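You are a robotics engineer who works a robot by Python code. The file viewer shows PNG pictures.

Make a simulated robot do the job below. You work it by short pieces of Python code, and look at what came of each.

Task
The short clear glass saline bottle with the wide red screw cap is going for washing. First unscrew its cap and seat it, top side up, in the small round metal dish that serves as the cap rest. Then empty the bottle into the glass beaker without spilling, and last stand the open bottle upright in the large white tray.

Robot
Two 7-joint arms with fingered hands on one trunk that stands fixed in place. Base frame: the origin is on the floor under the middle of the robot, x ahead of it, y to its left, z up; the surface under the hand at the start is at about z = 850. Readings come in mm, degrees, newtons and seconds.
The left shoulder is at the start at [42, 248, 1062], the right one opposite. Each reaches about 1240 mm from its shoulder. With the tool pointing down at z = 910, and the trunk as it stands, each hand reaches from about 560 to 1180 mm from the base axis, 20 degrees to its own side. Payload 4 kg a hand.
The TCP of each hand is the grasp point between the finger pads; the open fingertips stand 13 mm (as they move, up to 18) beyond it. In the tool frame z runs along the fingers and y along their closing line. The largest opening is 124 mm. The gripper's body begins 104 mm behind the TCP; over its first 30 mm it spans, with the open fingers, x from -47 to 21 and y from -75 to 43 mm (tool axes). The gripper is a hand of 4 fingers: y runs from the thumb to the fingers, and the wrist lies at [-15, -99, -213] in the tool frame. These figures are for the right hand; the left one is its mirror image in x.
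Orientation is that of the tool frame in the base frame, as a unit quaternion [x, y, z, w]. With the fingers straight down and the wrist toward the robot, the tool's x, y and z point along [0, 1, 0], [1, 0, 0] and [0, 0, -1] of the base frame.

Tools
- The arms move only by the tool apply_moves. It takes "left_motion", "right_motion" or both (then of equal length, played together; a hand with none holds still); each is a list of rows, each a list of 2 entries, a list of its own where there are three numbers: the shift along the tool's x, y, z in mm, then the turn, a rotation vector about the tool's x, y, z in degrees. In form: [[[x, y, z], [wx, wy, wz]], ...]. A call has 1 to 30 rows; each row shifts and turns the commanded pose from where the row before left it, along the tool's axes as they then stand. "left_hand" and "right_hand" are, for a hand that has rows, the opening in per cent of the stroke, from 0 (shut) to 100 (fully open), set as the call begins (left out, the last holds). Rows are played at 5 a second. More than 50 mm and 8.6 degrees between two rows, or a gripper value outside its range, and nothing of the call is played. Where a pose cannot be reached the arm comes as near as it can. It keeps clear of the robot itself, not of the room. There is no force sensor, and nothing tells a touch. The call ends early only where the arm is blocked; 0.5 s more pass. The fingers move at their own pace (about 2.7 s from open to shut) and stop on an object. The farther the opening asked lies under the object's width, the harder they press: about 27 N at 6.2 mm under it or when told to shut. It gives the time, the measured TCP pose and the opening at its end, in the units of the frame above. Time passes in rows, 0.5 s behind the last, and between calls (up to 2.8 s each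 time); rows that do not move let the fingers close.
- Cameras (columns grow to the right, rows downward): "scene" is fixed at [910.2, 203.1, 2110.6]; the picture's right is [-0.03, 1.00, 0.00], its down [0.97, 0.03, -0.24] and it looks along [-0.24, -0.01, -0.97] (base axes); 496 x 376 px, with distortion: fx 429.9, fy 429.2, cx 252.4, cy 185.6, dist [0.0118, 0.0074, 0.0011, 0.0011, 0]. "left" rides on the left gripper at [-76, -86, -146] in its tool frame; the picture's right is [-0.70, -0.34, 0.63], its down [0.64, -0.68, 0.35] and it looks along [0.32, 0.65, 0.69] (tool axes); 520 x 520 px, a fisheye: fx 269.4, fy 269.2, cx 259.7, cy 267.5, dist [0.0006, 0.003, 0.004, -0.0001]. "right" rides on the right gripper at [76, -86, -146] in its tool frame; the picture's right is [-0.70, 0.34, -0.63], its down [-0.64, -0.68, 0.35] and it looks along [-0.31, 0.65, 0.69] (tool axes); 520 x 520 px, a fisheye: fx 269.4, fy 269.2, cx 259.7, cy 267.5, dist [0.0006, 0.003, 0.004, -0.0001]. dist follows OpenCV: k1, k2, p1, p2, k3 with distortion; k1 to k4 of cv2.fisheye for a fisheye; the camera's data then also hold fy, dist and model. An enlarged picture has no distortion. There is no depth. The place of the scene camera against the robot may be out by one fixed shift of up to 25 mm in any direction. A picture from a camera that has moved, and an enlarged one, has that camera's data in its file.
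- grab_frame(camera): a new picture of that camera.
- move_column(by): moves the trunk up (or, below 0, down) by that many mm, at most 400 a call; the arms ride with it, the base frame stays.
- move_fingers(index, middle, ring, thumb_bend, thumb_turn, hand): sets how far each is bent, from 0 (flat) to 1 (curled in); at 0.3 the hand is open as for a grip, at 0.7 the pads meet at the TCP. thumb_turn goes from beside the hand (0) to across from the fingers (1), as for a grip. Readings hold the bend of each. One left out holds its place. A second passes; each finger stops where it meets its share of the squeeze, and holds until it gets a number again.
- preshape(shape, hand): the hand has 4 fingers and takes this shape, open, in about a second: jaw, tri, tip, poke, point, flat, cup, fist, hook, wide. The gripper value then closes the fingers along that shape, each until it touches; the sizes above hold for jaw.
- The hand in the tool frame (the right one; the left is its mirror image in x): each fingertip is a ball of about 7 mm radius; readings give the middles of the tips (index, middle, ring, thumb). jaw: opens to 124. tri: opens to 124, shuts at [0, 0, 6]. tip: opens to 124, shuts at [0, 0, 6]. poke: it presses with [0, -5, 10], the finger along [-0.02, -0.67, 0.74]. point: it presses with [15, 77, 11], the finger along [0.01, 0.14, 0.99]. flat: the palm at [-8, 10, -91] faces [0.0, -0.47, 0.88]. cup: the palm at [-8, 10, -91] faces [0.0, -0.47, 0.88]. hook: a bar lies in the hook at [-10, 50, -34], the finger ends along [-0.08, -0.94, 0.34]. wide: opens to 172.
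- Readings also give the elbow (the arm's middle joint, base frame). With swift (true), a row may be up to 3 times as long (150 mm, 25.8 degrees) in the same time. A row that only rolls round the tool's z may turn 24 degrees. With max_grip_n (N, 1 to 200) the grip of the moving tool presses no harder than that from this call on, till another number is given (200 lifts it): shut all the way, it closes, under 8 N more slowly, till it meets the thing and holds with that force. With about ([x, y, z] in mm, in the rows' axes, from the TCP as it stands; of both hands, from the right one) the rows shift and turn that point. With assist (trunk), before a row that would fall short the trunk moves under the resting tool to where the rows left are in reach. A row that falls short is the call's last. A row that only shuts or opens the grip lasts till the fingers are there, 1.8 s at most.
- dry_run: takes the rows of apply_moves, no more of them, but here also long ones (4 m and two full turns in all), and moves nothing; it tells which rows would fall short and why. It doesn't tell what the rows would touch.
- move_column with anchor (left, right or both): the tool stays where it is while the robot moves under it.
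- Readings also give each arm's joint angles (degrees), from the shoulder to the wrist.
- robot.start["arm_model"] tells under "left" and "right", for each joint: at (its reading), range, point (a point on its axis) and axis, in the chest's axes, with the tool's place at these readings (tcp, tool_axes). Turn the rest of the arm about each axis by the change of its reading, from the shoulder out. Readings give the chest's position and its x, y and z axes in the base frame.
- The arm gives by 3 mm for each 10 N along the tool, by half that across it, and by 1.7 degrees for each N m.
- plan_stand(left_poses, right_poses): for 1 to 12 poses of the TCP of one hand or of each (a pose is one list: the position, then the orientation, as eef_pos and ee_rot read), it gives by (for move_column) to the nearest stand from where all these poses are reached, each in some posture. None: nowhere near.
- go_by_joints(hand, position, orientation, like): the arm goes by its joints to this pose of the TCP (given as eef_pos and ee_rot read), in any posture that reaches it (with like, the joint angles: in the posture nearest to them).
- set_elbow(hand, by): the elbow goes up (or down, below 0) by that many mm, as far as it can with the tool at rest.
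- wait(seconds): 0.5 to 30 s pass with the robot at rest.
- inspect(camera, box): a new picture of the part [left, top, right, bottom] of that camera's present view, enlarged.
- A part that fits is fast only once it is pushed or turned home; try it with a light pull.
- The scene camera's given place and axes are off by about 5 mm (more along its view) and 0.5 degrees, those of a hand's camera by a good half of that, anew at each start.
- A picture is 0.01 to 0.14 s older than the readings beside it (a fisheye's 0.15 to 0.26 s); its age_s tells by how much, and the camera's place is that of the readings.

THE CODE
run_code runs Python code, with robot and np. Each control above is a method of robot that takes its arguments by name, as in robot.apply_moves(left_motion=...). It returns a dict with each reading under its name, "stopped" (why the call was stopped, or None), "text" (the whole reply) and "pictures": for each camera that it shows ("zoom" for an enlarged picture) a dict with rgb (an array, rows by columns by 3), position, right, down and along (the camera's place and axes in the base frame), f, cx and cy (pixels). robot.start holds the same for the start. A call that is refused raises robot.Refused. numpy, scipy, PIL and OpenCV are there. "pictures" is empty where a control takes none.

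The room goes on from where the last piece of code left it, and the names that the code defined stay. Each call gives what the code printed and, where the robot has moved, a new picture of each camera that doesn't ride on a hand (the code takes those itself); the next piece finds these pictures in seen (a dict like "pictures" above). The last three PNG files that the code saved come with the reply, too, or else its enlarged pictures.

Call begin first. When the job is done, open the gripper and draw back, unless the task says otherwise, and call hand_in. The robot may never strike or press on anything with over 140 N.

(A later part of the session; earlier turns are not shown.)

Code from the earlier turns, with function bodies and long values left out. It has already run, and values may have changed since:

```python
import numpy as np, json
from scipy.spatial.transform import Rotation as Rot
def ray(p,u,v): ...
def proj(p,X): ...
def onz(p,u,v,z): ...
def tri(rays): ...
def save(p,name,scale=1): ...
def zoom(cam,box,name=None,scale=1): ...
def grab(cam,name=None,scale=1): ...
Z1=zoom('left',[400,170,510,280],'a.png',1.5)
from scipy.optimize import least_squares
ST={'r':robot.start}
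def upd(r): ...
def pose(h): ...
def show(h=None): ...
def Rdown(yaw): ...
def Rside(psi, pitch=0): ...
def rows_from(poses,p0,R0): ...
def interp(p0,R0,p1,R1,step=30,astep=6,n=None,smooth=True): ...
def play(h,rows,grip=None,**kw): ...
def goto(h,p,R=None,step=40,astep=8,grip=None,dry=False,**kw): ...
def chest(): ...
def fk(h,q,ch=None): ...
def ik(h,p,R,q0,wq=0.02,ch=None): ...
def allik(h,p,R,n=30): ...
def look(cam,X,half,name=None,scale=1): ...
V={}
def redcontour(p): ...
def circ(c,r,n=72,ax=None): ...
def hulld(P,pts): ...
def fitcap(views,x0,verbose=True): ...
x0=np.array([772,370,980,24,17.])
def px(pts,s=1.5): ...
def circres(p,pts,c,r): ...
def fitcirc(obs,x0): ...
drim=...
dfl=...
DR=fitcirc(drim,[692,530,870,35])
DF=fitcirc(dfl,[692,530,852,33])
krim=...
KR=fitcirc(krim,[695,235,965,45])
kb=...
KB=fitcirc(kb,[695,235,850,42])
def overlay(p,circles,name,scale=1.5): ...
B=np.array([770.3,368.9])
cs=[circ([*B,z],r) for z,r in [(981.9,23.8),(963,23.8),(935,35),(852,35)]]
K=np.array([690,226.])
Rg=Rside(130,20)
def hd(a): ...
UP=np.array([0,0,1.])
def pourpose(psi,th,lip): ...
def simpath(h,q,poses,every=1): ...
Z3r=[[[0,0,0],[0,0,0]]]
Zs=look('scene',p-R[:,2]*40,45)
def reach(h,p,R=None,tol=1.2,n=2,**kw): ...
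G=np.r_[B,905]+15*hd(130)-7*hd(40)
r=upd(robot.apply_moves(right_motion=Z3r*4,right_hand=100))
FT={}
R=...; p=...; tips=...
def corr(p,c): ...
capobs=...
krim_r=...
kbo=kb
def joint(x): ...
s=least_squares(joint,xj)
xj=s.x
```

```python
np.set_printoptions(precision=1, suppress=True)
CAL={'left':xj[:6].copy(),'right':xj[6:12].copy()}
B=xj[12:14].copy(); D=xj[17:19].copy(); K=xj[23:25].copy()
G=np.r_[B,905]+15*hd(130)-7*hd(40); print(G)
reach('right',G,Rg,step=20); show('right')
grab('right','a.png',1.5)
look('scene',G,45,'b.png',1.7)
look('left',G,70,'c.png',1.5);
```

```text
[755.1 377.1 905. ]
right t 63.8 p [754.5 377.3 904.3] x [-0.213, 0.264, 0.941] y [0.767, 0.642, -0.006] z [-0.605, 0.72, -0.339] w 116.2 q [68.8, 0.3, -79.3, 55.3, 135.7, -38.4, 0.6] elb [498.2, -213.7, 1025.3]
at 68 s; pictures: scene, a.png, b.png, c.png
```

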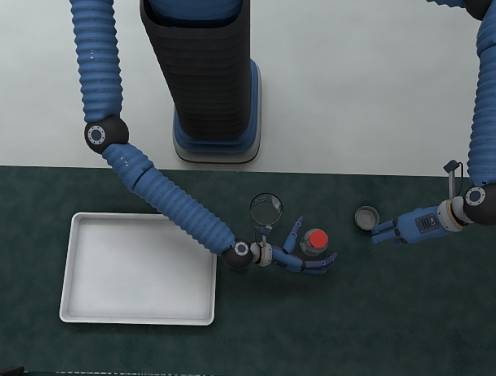

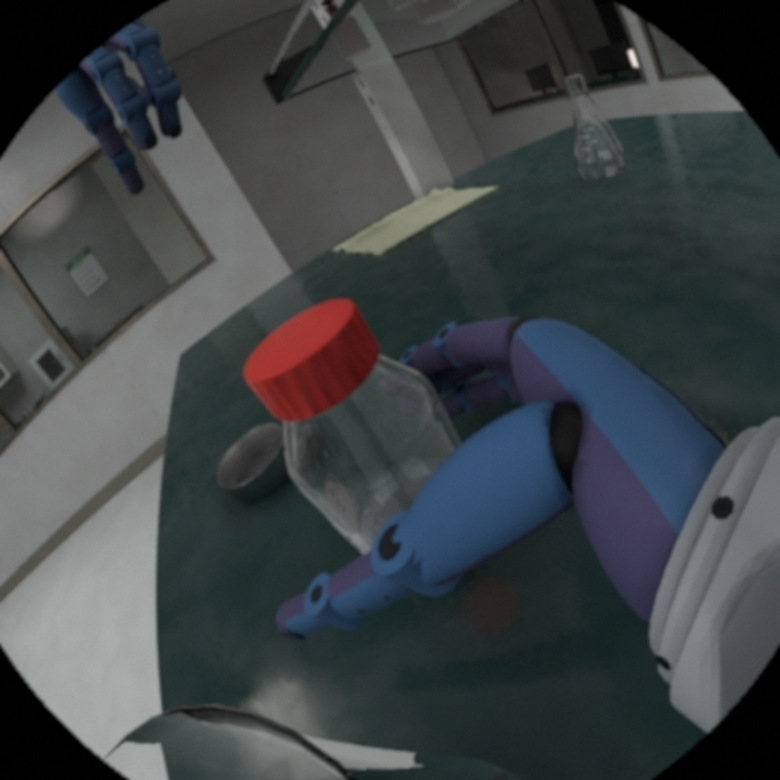

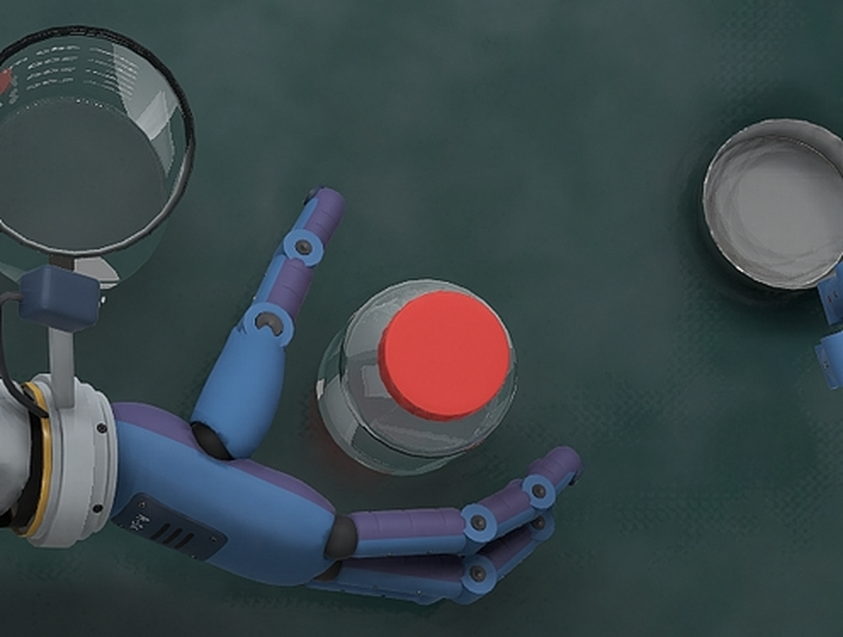

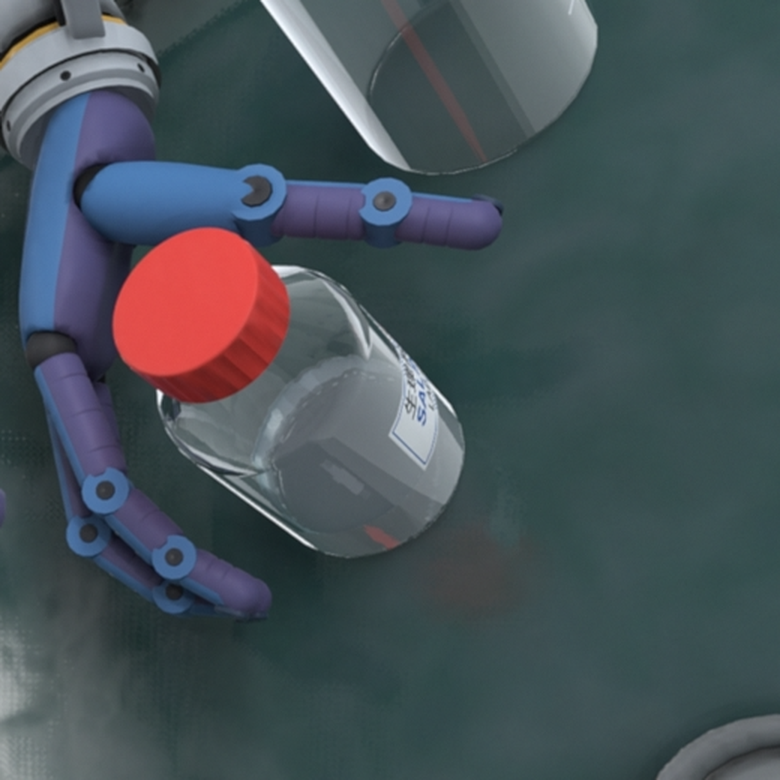

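```python
def fing(h): 
    r=ST['r']; print(h,'w',r[h+'_gripper_width'],r[h+'_fingertips'],r[h+'_bend'])
r=upd(robot.apply_moves(right_motion=Z3r*6,right_hand=66)); fing('right')
look('scene',G+[15,-10,0],30,'b.png',1.7)
look('left',G,70,'c.png',1.5);
```

```text
right w 81.0 [[8.0, 48.6, 5.2], [-8.3, 47.5, 5.5], [-26.1, 50.1, -0.6], [0.9, -48.6, 3.8]] [0.44, 0.44, 0.43, 0.44, 0.99]
at 73 s; pictures: scene, b.png, c.png
```

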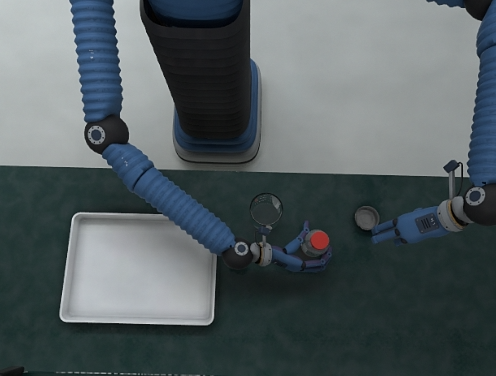

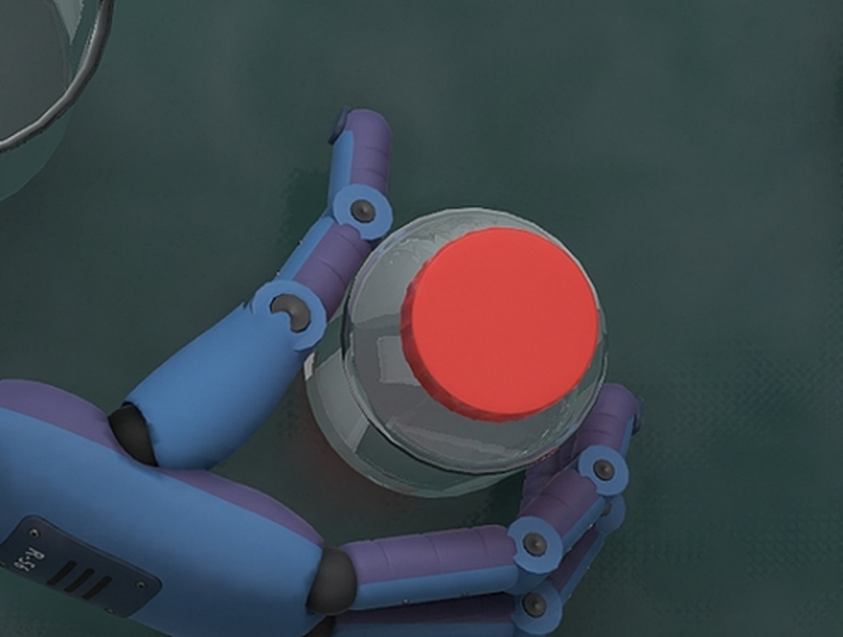

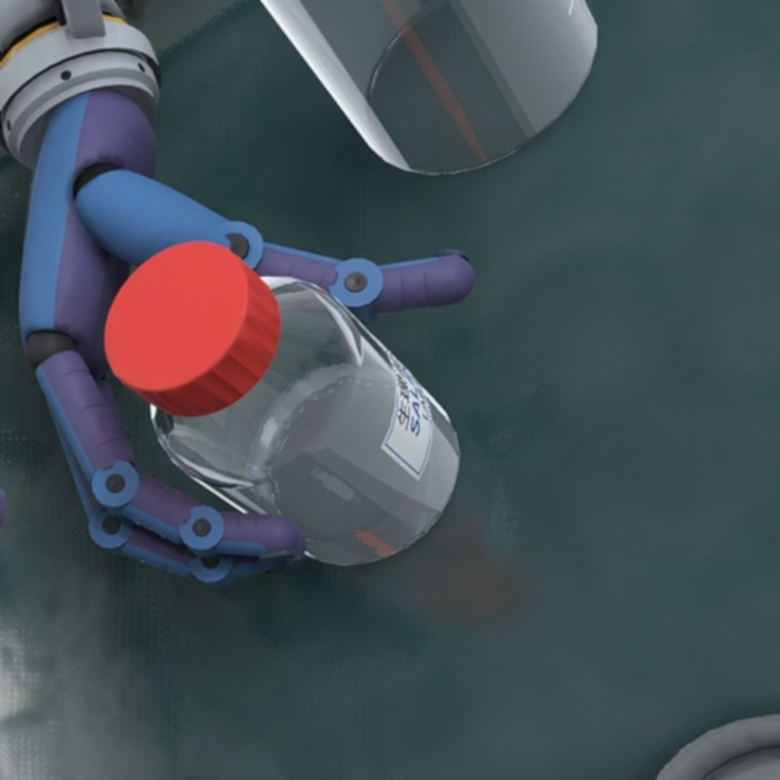

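```python
r=upd(robot.apply_moves(right_motion=Z3r*8,right_hand=0)); fing('right'); show('right')
look('scene',G+[15,-10,0],30,'a.png',1.7)
pl=corr(look('left',[*B,930],70),CAL['left'])
pr=corr(look('right',[*B,940],100),CAL['right'])
def fitcap2(views,x0,r=23.5,h=18.6):
    cs=[redcontour(p)[::4] for p in views]
    def ax(x): a=np.array([x[3]/57.3,x[4]/57.3,1]); return a/np.linalg.norm(a)
    def f(x):
        a=ax(x); P=np.r_[circ(x[:3],r,ax=a),circ(x[:3]-a*h,r,ax=a)]
        return np.concatenate([hulld(proj(p,P),c)*np.linalg.norm(x[:3]-p['position'])/p['f'] for p,c in zip(views,cs)])
    s=least_squares(f,np.r_[x0[:3],0,0],loss='cauchy',f_scale=0.5)
    print('cap top',s.x[:3],'tilt',s.x[3:],'med res',np.round(np.median(np.abs(s.fun)),2)); return s.x[:3],ax(s.x)
def bcircles(c,a): return [circ(c-a*d,r,ax=a) for d,r in [(0,23.5),(18.6,23.5),(47,34.5),(130,34.5)]]
c,a=fitcap2([pl,pr],[*B,983])
overlay(pl,bcircles(c,UP),'b.png');overlay(pr,bcircles(c,UP),'c.png')
```

```text
right w 80.5 [[8.2, 42.6, 5.0], [-9.8, 45.0, 5.1], [-25.4, 50.2, -0.3], [0.0, -41.0, 7.3]] [0.47, 0.45, 0.43, 0.45, 1.0]
right t 75.4 p [755.3 376.1 904.6] x [-0.217, 0.266, 0.939] y [0.767, 0.642, -0.004] z [-0.604, 0.719, -0.343] w 80.5 q [68.8, 0.3, -79.1, 55.3, 135.7, -38.4, 0.4] elb [498.2, -213.7, 1025.3]
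cap top [774.6 375.7 984.1] tilt [0.7 1.3] med res 0.3
at 75 s; pictures: scene, a.png, b.png, c.png
```

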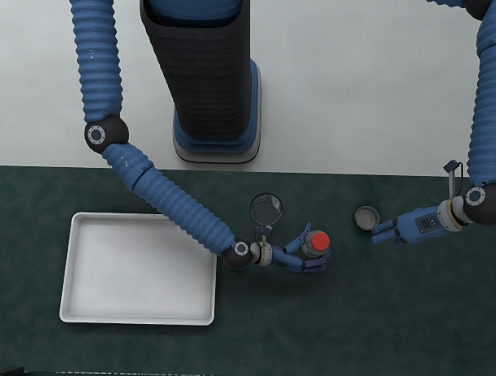

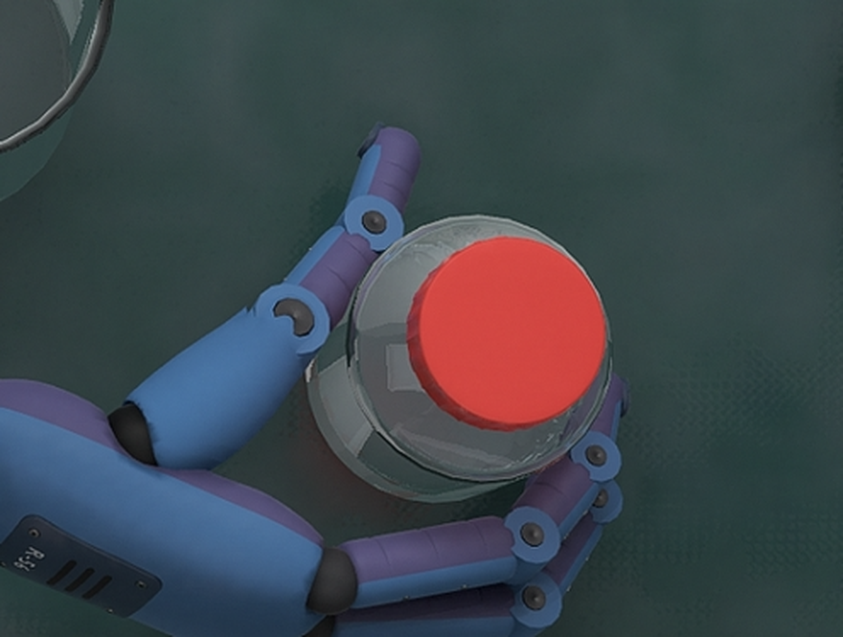

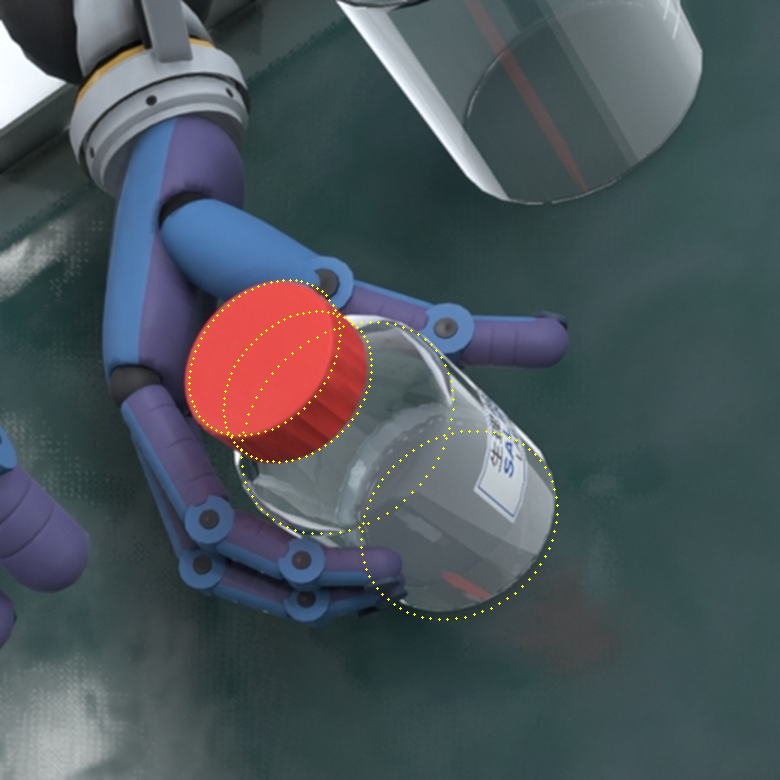

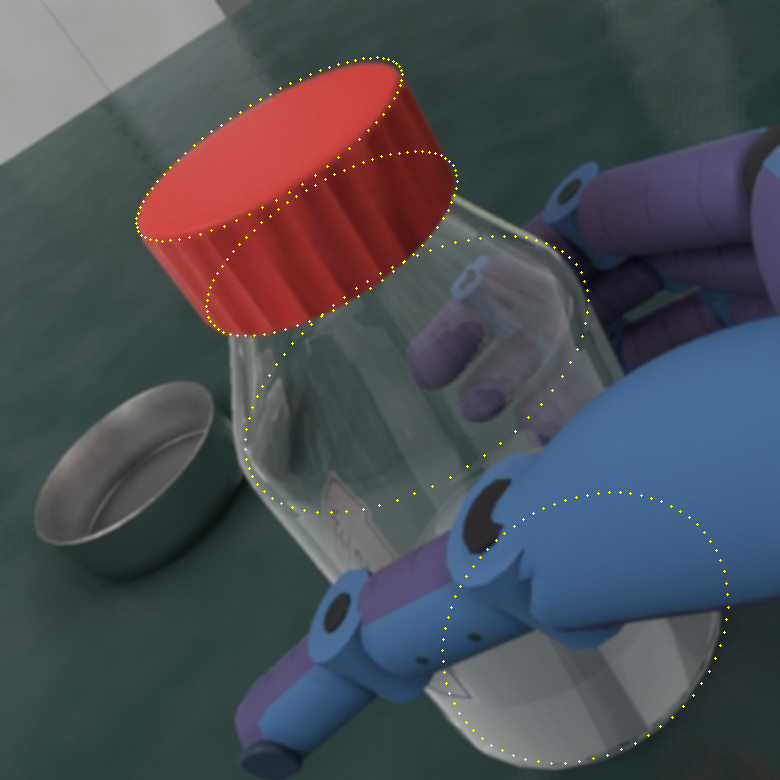

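```python
p,R=pose('right'); piv=np.array([773,373,851.])
a=np.array([0.8/57.3,1.15/57.3,1]); a/=np.linalg.norm(a)
Q=Rot.from_rotvec(np.cross(a,UP)).as_matrix()
play('right',rows_from(interp(p,R,piv+Q@(p-piv)-[0,0,0.5],Q@R,n=3),p,R)); show('right')
reach('left',[773,373,1040],Rdown(-80),grip=65); show('left'); fing('left')
def capviews():
    pl=corr(look('left',[*B,975],75),CAL['left']); pr=corr(look('right',[*B,965],100),CAL['right']); return pl,pr
pl,pr=capviews()
c,a=fitcap2([pl,pr],[*B,983])
overlay(pl,bcircles(c,UP),'b.png');overlay(pr,bcircles(c,UP),'c.png')
print(robot.dry_run(left_motion=[[[0,0,60],[0,0,0]]]+[[[0,0,0],[0,0,-15]]]*12)['text'])
print(robot.dry_run(left_motion=[[[0,0,60],[0,0,0]]]+[[[0,0,0],[0,0,15]]]*6)['text'])
```

```text
right t 76.2 p [755.2 376.5 902.6] x [-0.23, 0.249, 0.941] y [0.766, 0.643, 0.017] z [-0.601, 0.724, -0.338] w 80.4 q [68.1, 0.4, -78.3, 55.6, 135.6, -38.2, -1.0] elb [496.6, -216.0, 1017.9]
left t 79.0 p [ 772.4  374.7 1041.2] x [0.984, 0.177, 0.004] y [0.177, -0.984, 0.002] z [0.004, -0.002, -1.0] w 80.2 q [109.5, 56.0, -112.1, 86.3, 132.5, -62.6, -61.9] elb [324.2, 660.7, 1306.6]
left w 80.2 [[-8.2, 46.1, 5.2], [8.6, 47.1, 4.6], [23.7, -11.7, -66.1], [-0.6, -47.9, 3.9]] [0.44, 0.44, 0.95, 0.45, 0.99]
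cap top [773.8 374.2 982. ] tilt [-0.5 -0.9] med res 0.25
every row is in reach
left fingertips at the last pose, as now bent (base frame): [[773.0, 421.0, 974.0], [756.0, 417.0, 974.0], [751.0, 358.0, 1046.0], [781.0, 325.0, 976.0]]
every row is in reach
left fingertips at the last pose, as now bent (base frame): [[725.0, 373.0, 974.0], [728.0, 356.0, 975.0], [788.0, 351.0, 1046.0], [820.0, 381.0, 976.0]]
at 79 s; pictures: scene, b.png, c.png
```

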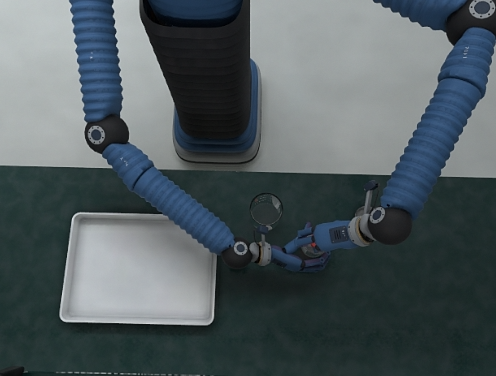

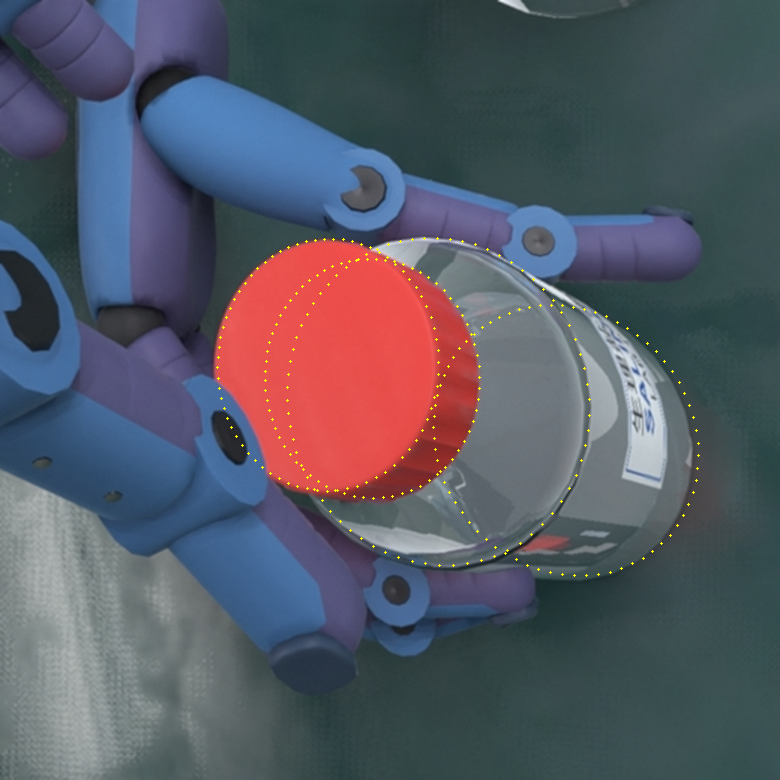

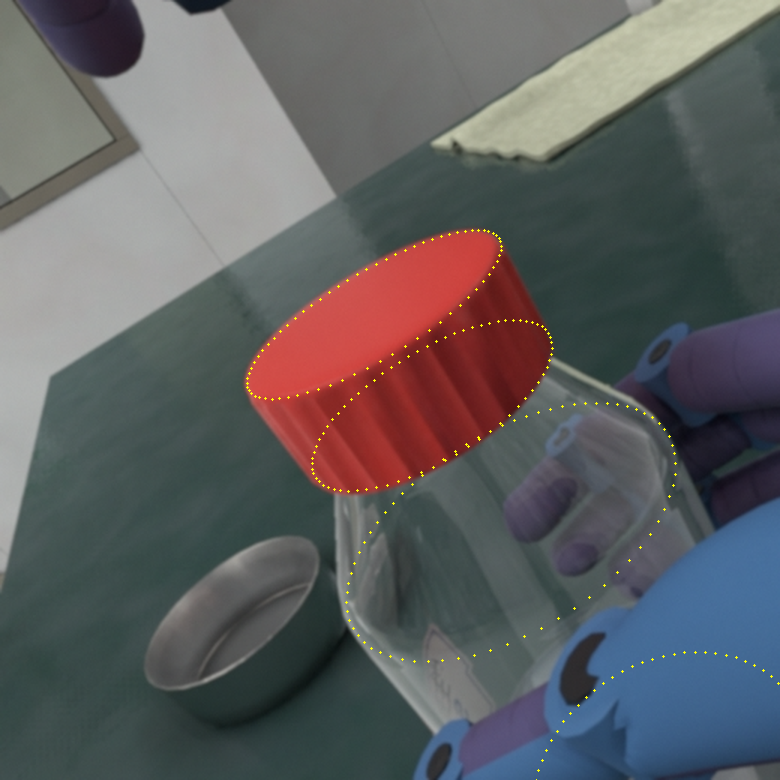

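```python
C0=np.array([773.7,374.2,982.5])
reach('left',C0+[0,0,-2.5],Rdown(-70),step=15,tol=0.8); show('left')
r=upd(robot.apply_moves(left_motion=Z3r*5,left_hand=46)); fing('left')
look('right',C0+[0,0,10],100,'a.png',1.5)
r=upd(robot.apply_moves(left_motion=Z3r*7,left_hand=0)); fing('left'); show()
look('right',C0+[0,0,10],100,'b.png',1.5)
look('left',C0,80,'c.png',1.5);
```

```text
left t 82.1 p [774.  374.7 978.6] x [0.938, 0.347, 0.004] y [0.347, -0.938, 0.001] z [0.004, 0.001, -1.0] w 80.2 q [108.3, 57.0, -116.4, 89.4, 128.7, -52.0, -53.7] elb [317.3, 666.3, 1293.7]
left w 57.8 [[-9.4, 36.3, 4.9], [9.0, 35.9, 5.4], [23.5, -10.3, -67.2], [-0.8, -37.2, 5.5]] [0.52, 0.51, 0.95, 0.51, 1.0]
left w 47.6 [[-9.2, 29.0, 5.1], [9.2, 28.1, 5.4], [23.5, -7.1, -78.7], [0.4, -30.8, 7.5]] [0.56, 0.56, 1.0, 0.53, 1.0]
left t 86.0 p [773.5 374.  980.8] x [0.938, 0.347, 0.003] y [0.347, -0.938, -0.004] z [0.001, 0.004, -1.0] w 47.6 q [108.5, 57.0, -116.5, 89.4, 128.6, -52.0, -53.4] elb [317.0, 665.0, 1292.1]
right t 86.0 p [755.4 376.2 902.7] x [-0.237, 0.249, 0.939] y [0.768, 0.64, 0.024] z [-0.595, 0.727, -0.343] w 79.7 q [68.0, 0.5, -78.2, 55.8, 135.4, -37.9, -1.2] elb [496.2, -217.9, 1017.7]
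at 86 s; pictures: scene, a.png, b.png, c.png
```

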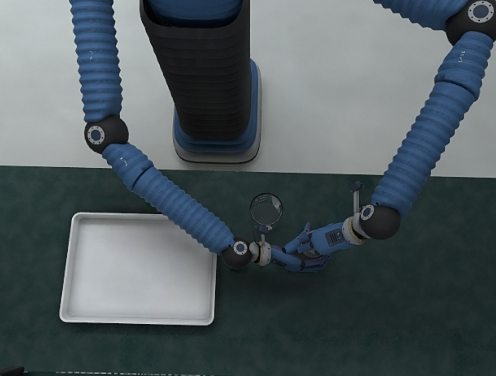

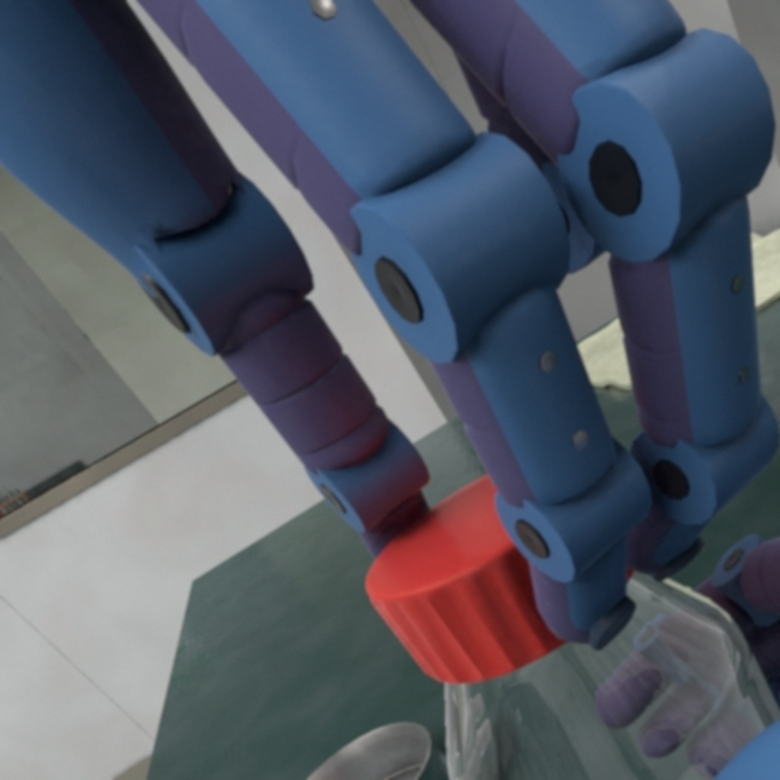

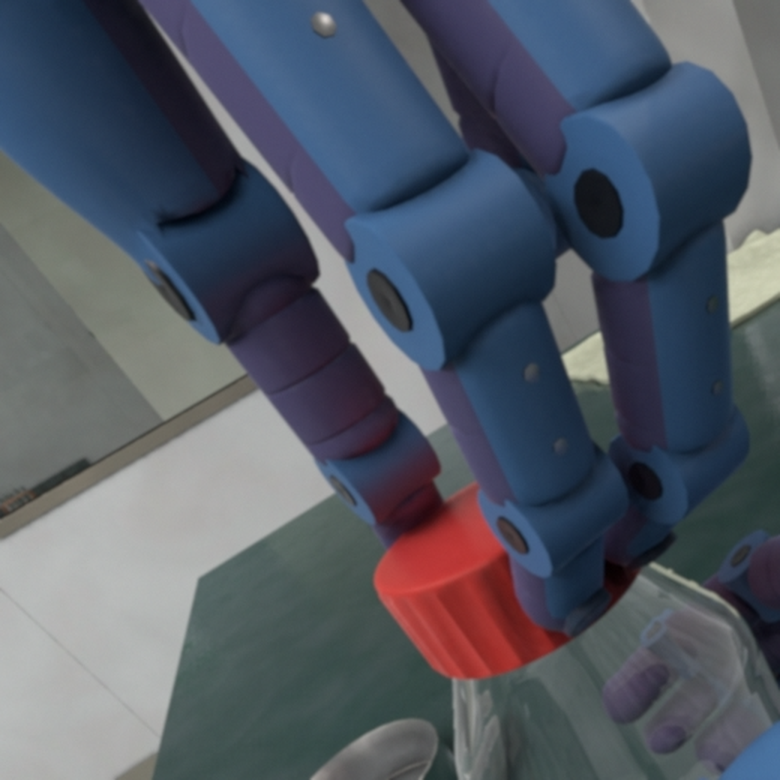

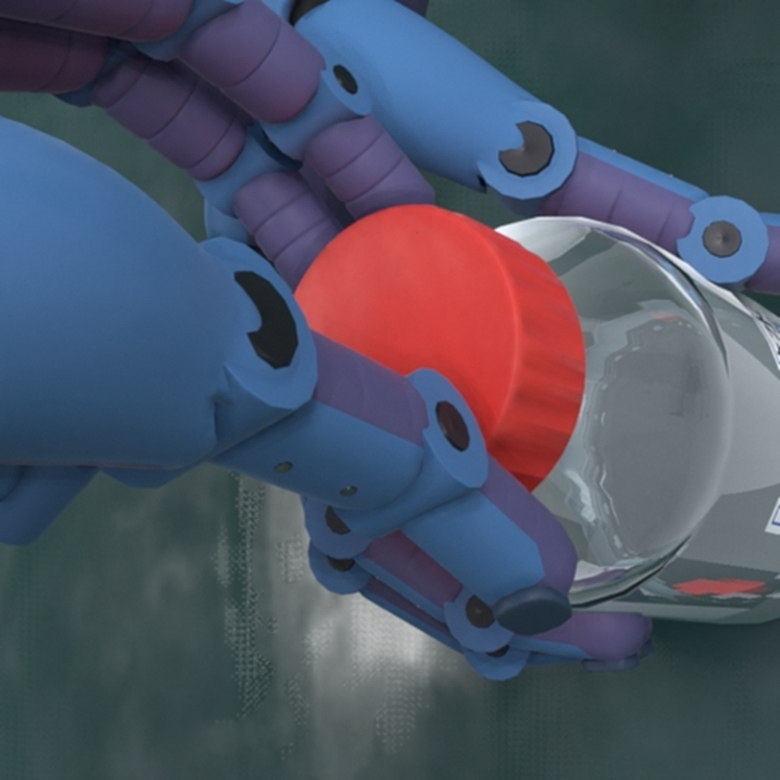

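```python
def yawL():
    R=pose('left')[1]; return np.degrees(np.arctan2(R[1,1],R[0,1]))
ra=look('right',[*B,935],110,'a.png',1.5)
play('left',[[[0,0,0],[0,0,-3]]]*5); show(); fing('left'); print(yawL())
play('left',[[[0,0,-0.05],[0,0,-5]]]*11); show(); fing('left'); fing('right'); print(yawL())
rb=look('right',[*B,935],110,'b.png',1.5)
look('right',C0+[0,0,10],100,'c.png',1.5);
```

```text
left t 87.5 p [771.2 374.3 978.9] x [0.829, 0.559, -0.004] y [0.559, -0.829, -0.001] z [-0.004, -0.001, -1.0] w 47.3 q [113.2, 57.8, -122.0, 93.5, 122.1, -43.7, -36.1] elb [305.7, 672.0, 1307.1]
right t 87.5 p [756.  376.6 905.1] x [-0.236, 0.244, 0.941] y [0.757, 0.653, 0.021] z [-0.609, 0.717, -0.339] w 79.3 q [68.3, 0.2, -78.0, 55.1, 135.7, -39.2, -1.4] elb [497.9, -212.7, 1014.2]
left w 47.3 [[-9.8, 27.7, 5.0], [8.0, 29.0, 5.0], [24.3, -6.2, -79.4], [4.0, -30.9, 7.1]] [0.57, 0.56, 1.0, 0.53, 1.0]
-56.03066309442099
left t 90.2 p [772.5 369.3 984.1] x [0.009, 1.0, -0.008] y [1.0, -0.008, 0.011] z [0.011, -0.009, -1.0] w 19.9 q [112.7, 58.6, -119.6, 105.5, 65.7, -51.0, 57.4] elb [299.5, 675.1, 1309.2]
right t 90.2 p [750.2 381.5 904.9] x [-0.234, 0.26, 0.937] y [0.757, 0.654, 0.007] z [-0.61, 0.711, -0.35] w 83.2 q [68.7, -0.4, -79.0, 54.7, 135.3, -39.1, -0.5] elb [496.0, -207.7, 1022.1]
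left w 19.9 [[-7.0, 4.5, -0.1], [6.2, 23.9, 5.1], [24.3, -6.2, -79.4], [-4.0, -11.8, 7.9]] [0.72, 0.59, 1.0, 0.65, 1.0]
right w 83.2 [[7.4, 45.6, 6.2], [-9.4, 47.0, 5.7], [-25.6, 51.2, 0.8], [3.2, -34.0, 9.1]] [0.45, 0.44, 0.42, 0.48, 0.99]
-0.48349721089026
at 90 s; pictures: scene, a.png, b.png, c.png
```

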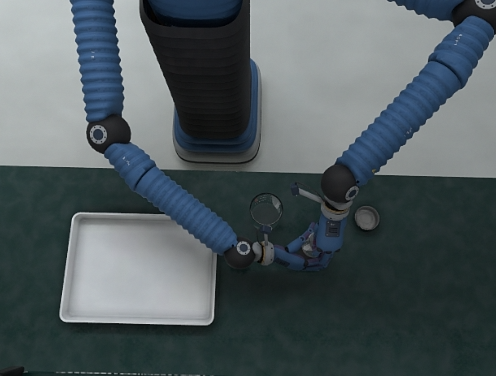

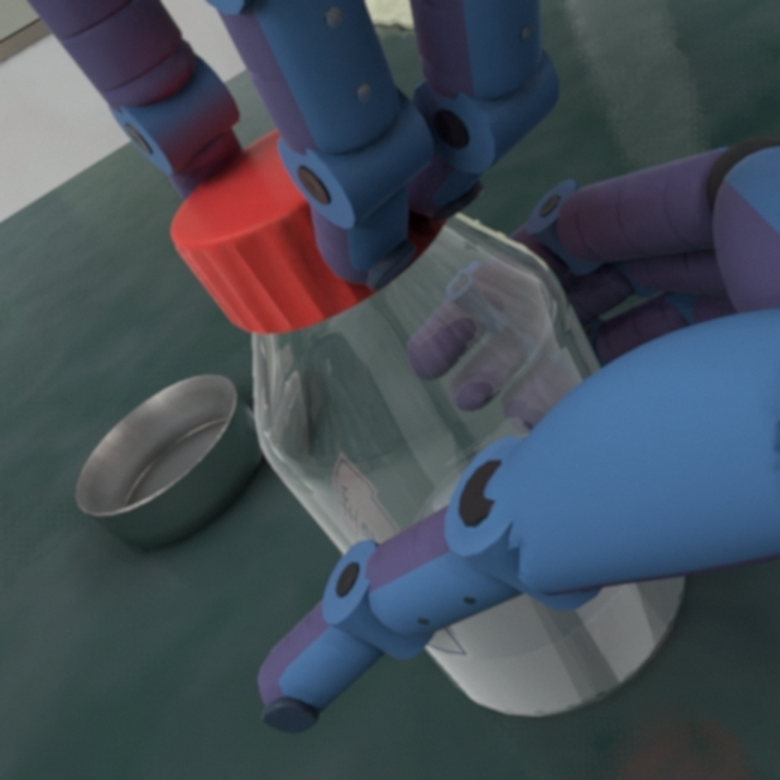

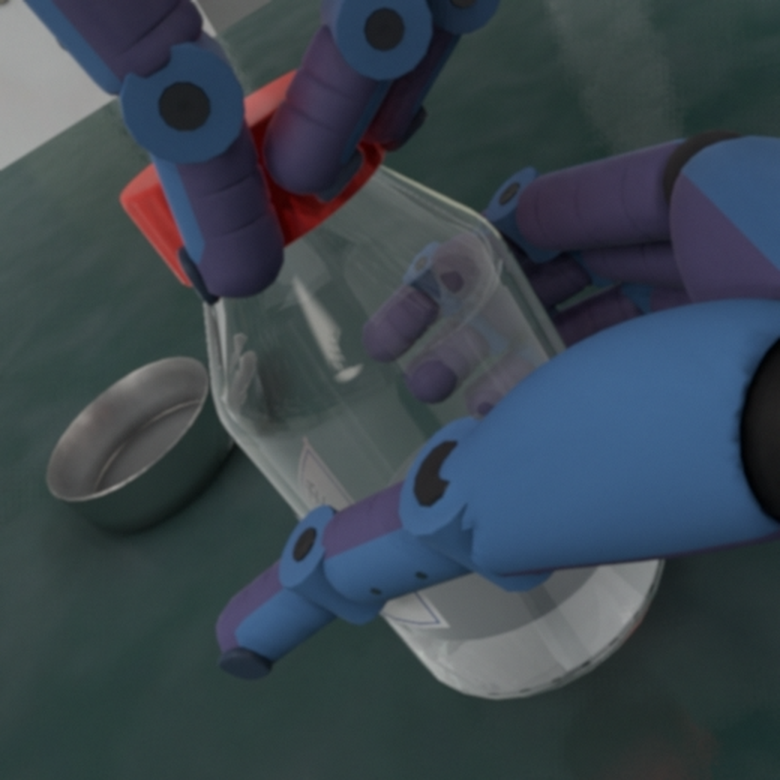

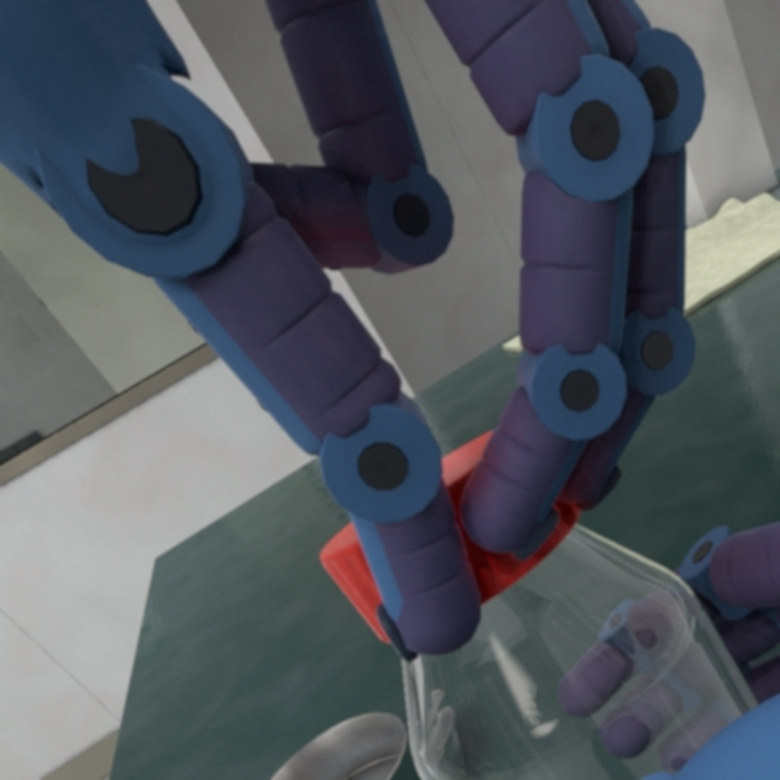

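```python
look('left',C0,110,'a.png',1.5)
r=upd(robot.apply_moves(left_motion=Z3r*9,left_hand=75)); fing('left'); fing('right')
p,R=pose('left'); goto('left',p+[0,0,60],R,step=20); show()
pl,pr=capviews()
c,a=fitcap2([pl,pr],[*B,983])
overlay(pl,bcircles(c,a),'b.png');overlay(pr,bcircles(c,a),'c.png')
```

```text
left w 92.4 [[-8.2, 53.4, 4.7], [9.1, 53.8, 4.7], [24.2, -10.1, -67.4], [-0.6, -54.4, 3.9]] [0.4, 0.4, 0.95, 0.4, 0.99]
right w 80.9 [[7.9, 43.5, 5.1], [-9.4, 47.0, 5.7], [-25.6, 51.2, 0.8], [-1.6, -37.5, 8.5]] [0.46, 0.45, 0.42, 0.47, 1.0]
left t 95.2 p [ 771.6  372.8 1040.9] x [0.003, 1.0, -0.001] y [1.0, -0.003, 0.004] z [0.004, -0.001, -1.0] w 92.4 q [117.3, 58.9, -118.5, 105.3, 71.3, -55.2, 53.8] elb [288.4, 676.5, 1329.2]
right t 95.2 p [755.6 376.7 905.3] x [-0.235, 0.244, 0.941] y [0.767, 0.641, 0.025] z [-0.597, 0.728, -0.338] w 80.9 q [68.1, 0.5, -78.1, 55.9, 135.4, -37.9, -1.0] elb [495.6, -217.6, 1016.3]
cap top [776.2 378.9 984.5] tilt [-0.8  3.4] med res 0.2
at 95 s; pictures: scene, a.png, b.png, c.png
```

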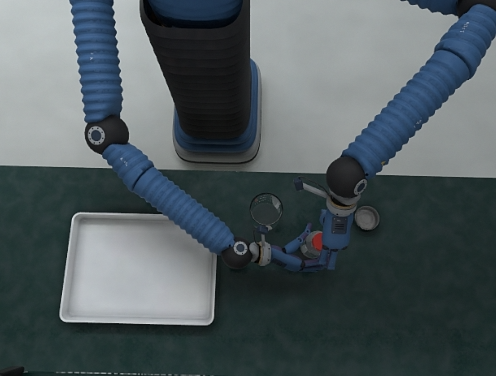

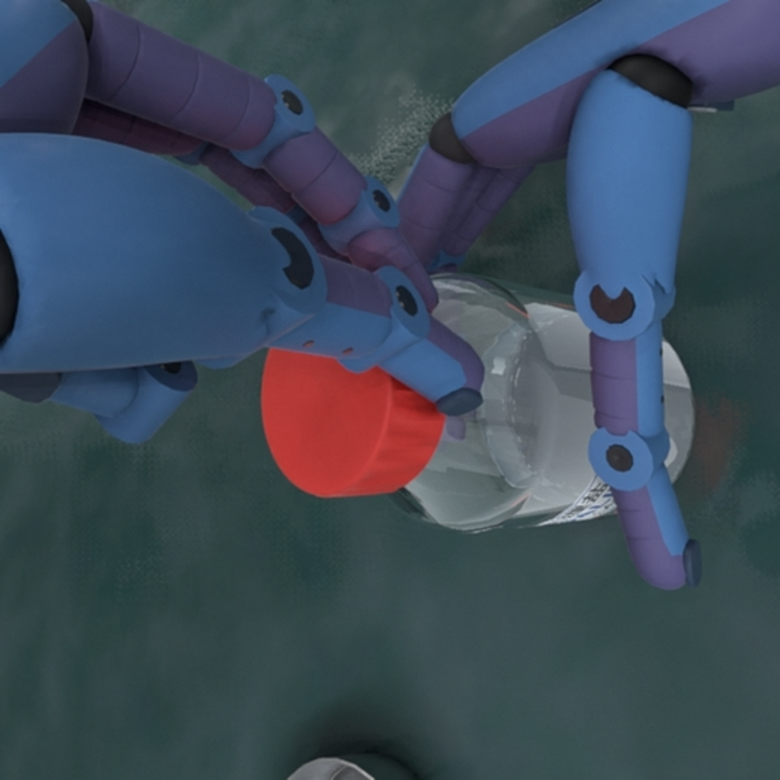

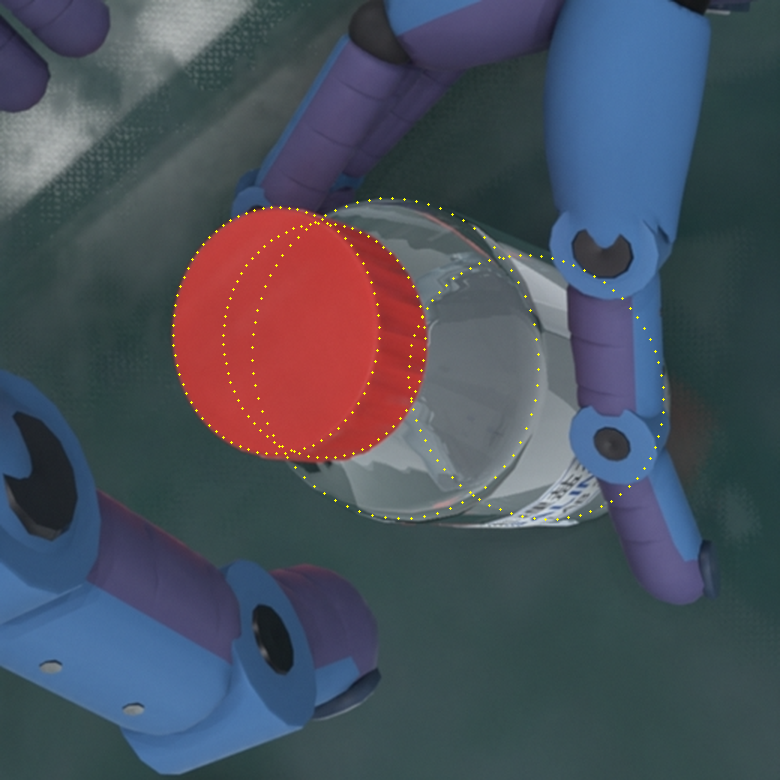

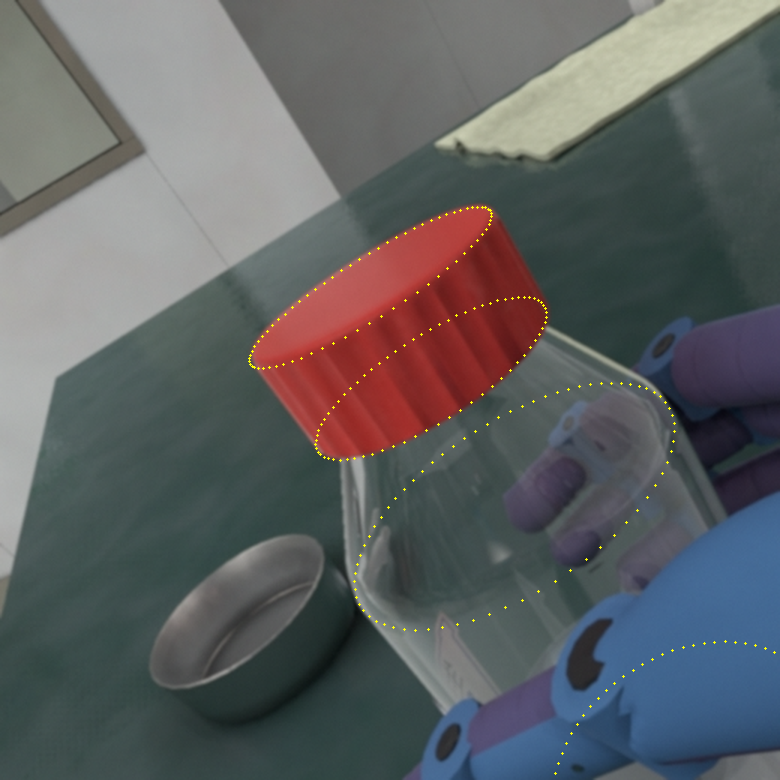

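```python
p,R=pose('right')
play('right',rows_from(interp(p,R,p+[0,0,-1.5],R,n=2),p,R))
r=upd(robot.apply_moves(right_motion=Z3r*8,right_hand=85)); fing('right')
upd(robot.wait(seconds=1))
pl,pr=capviews()
c,a=fitcap2([pl,pr],[*B,983])
overlay(pl,bcircles(c,UP),'a.png')
B=c[:2].copy()
G=np.r_[B,904]+22*hd(130)-12*hd(40); print(G)
reach('right',G,Rside(130,18),step=8); show('right')
r=upd(robot.apply_moves(right_motion=Z3r*5,right_hand=72)); fing('right')
look('left',[*B,930],90,'b.png',1.5);
```

```text
right w 105.8 [[8.0, 59.0, 5.3], [-8.8, 59.6, 5.3], [-25.0, 59.8, 0.2], [0.3, -61.3, 4.2]] [0.36, 0.36, 0.36, 0.36, 0.98]
cap top [775.8 371.7 983.5] tilt [-1.2  0.1] med res 0.26
[752.5 380.9 904. ]
right t 100.1 p [752.8 379.9 903.8] x [-0.195, 0.239, 0.951] y [0.768, 0.64, -0.004] z [-0.61, 0.73, -0.309] w 105.8 q [67.7, -0.1, -77.8, 55.1, 136.0, -38.5, 0.1] elb [492.0, -213.1, 1013.8]
right w 89.6 [[7.9, 52.2, 5.1], [-9.3, 51.8, 3.7], [-25.0, 53.0, 0.6], [-0.2, -52.6, 6.6]] [0.41, 0.41, 0.41, 0.42, 0.99]
at 102 s; pictures: scene, a.png, b.png
```

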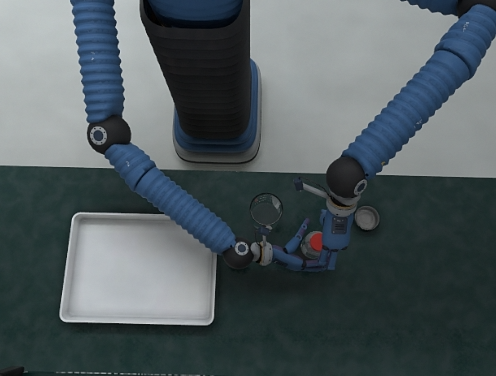

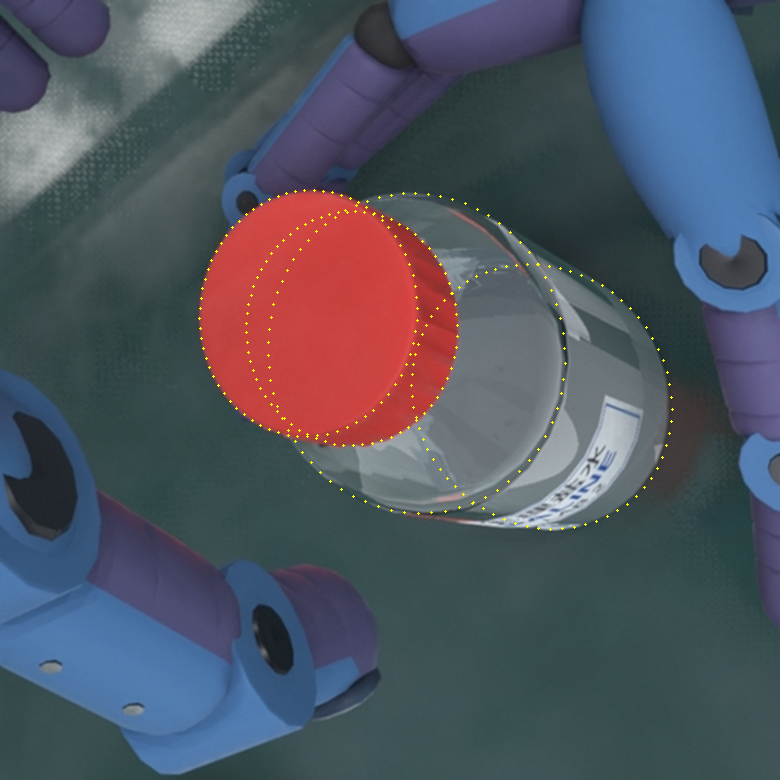

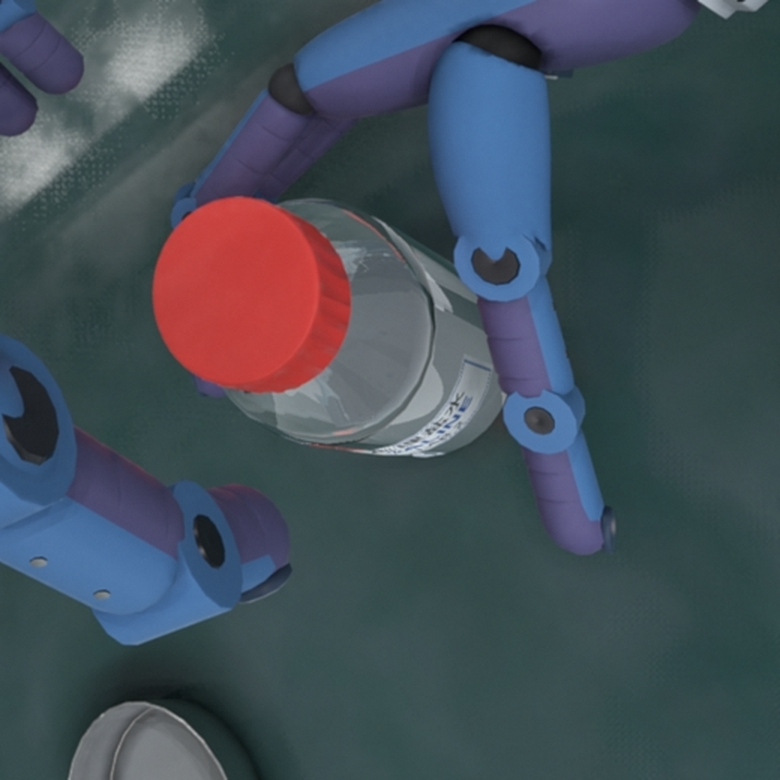

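```python
r=upd(robot.apply_moves(right_motion=Z3r*8,right_hand=0)); fing('right'); show('right')
r=upd(robot.preshape(shape='jaw',hand='left')); fing('left')
pl,pr=capviews()
c,a=fitcap2([pl,pr],[*B,983])
overlay(pl,bcircles(c,UP),'a.png'); overlay(pr,bcircles(c,UP),'b.png')
look('scene',G+[15,-10,0],30,'c.png',1.7);
```

```text
right w 78.4 [[7.5, 39.6, 4.3], [-9.1, 43.0, 5.0], [-24.7, 48.5, -0.2], [-0.2, -37.5, 7.8]] [0.49, 0.47, 0.44, 0.42, 1.0]
right t 104.1 p [752.5 379.7 903.9] x [-0.199, 0.237, 0.951] y [0.768, 0.64, 0.002] z [-0.608, 0.731, -0.309] w 78.4 q [67.6, -0.1, -77.7, 55.2, 136.0, -38.5, -0.1] elb [492.0, -213.1, 1013.8]
left w 122.7 [[-7.9, 69.0, 4.6], [8.9, 68.7, 5.0], [26.3, 59.4, 1.3], [0.9, -69.0, 0.9]] [0.3, 0.3, 0.37, 0.3, 0.98]
cap top [777.4 372.7 982.5] tilt [-0.1 -0. ] med res 0.1
at 105 s; pictures: scene, a.png, b.png, c.png
```

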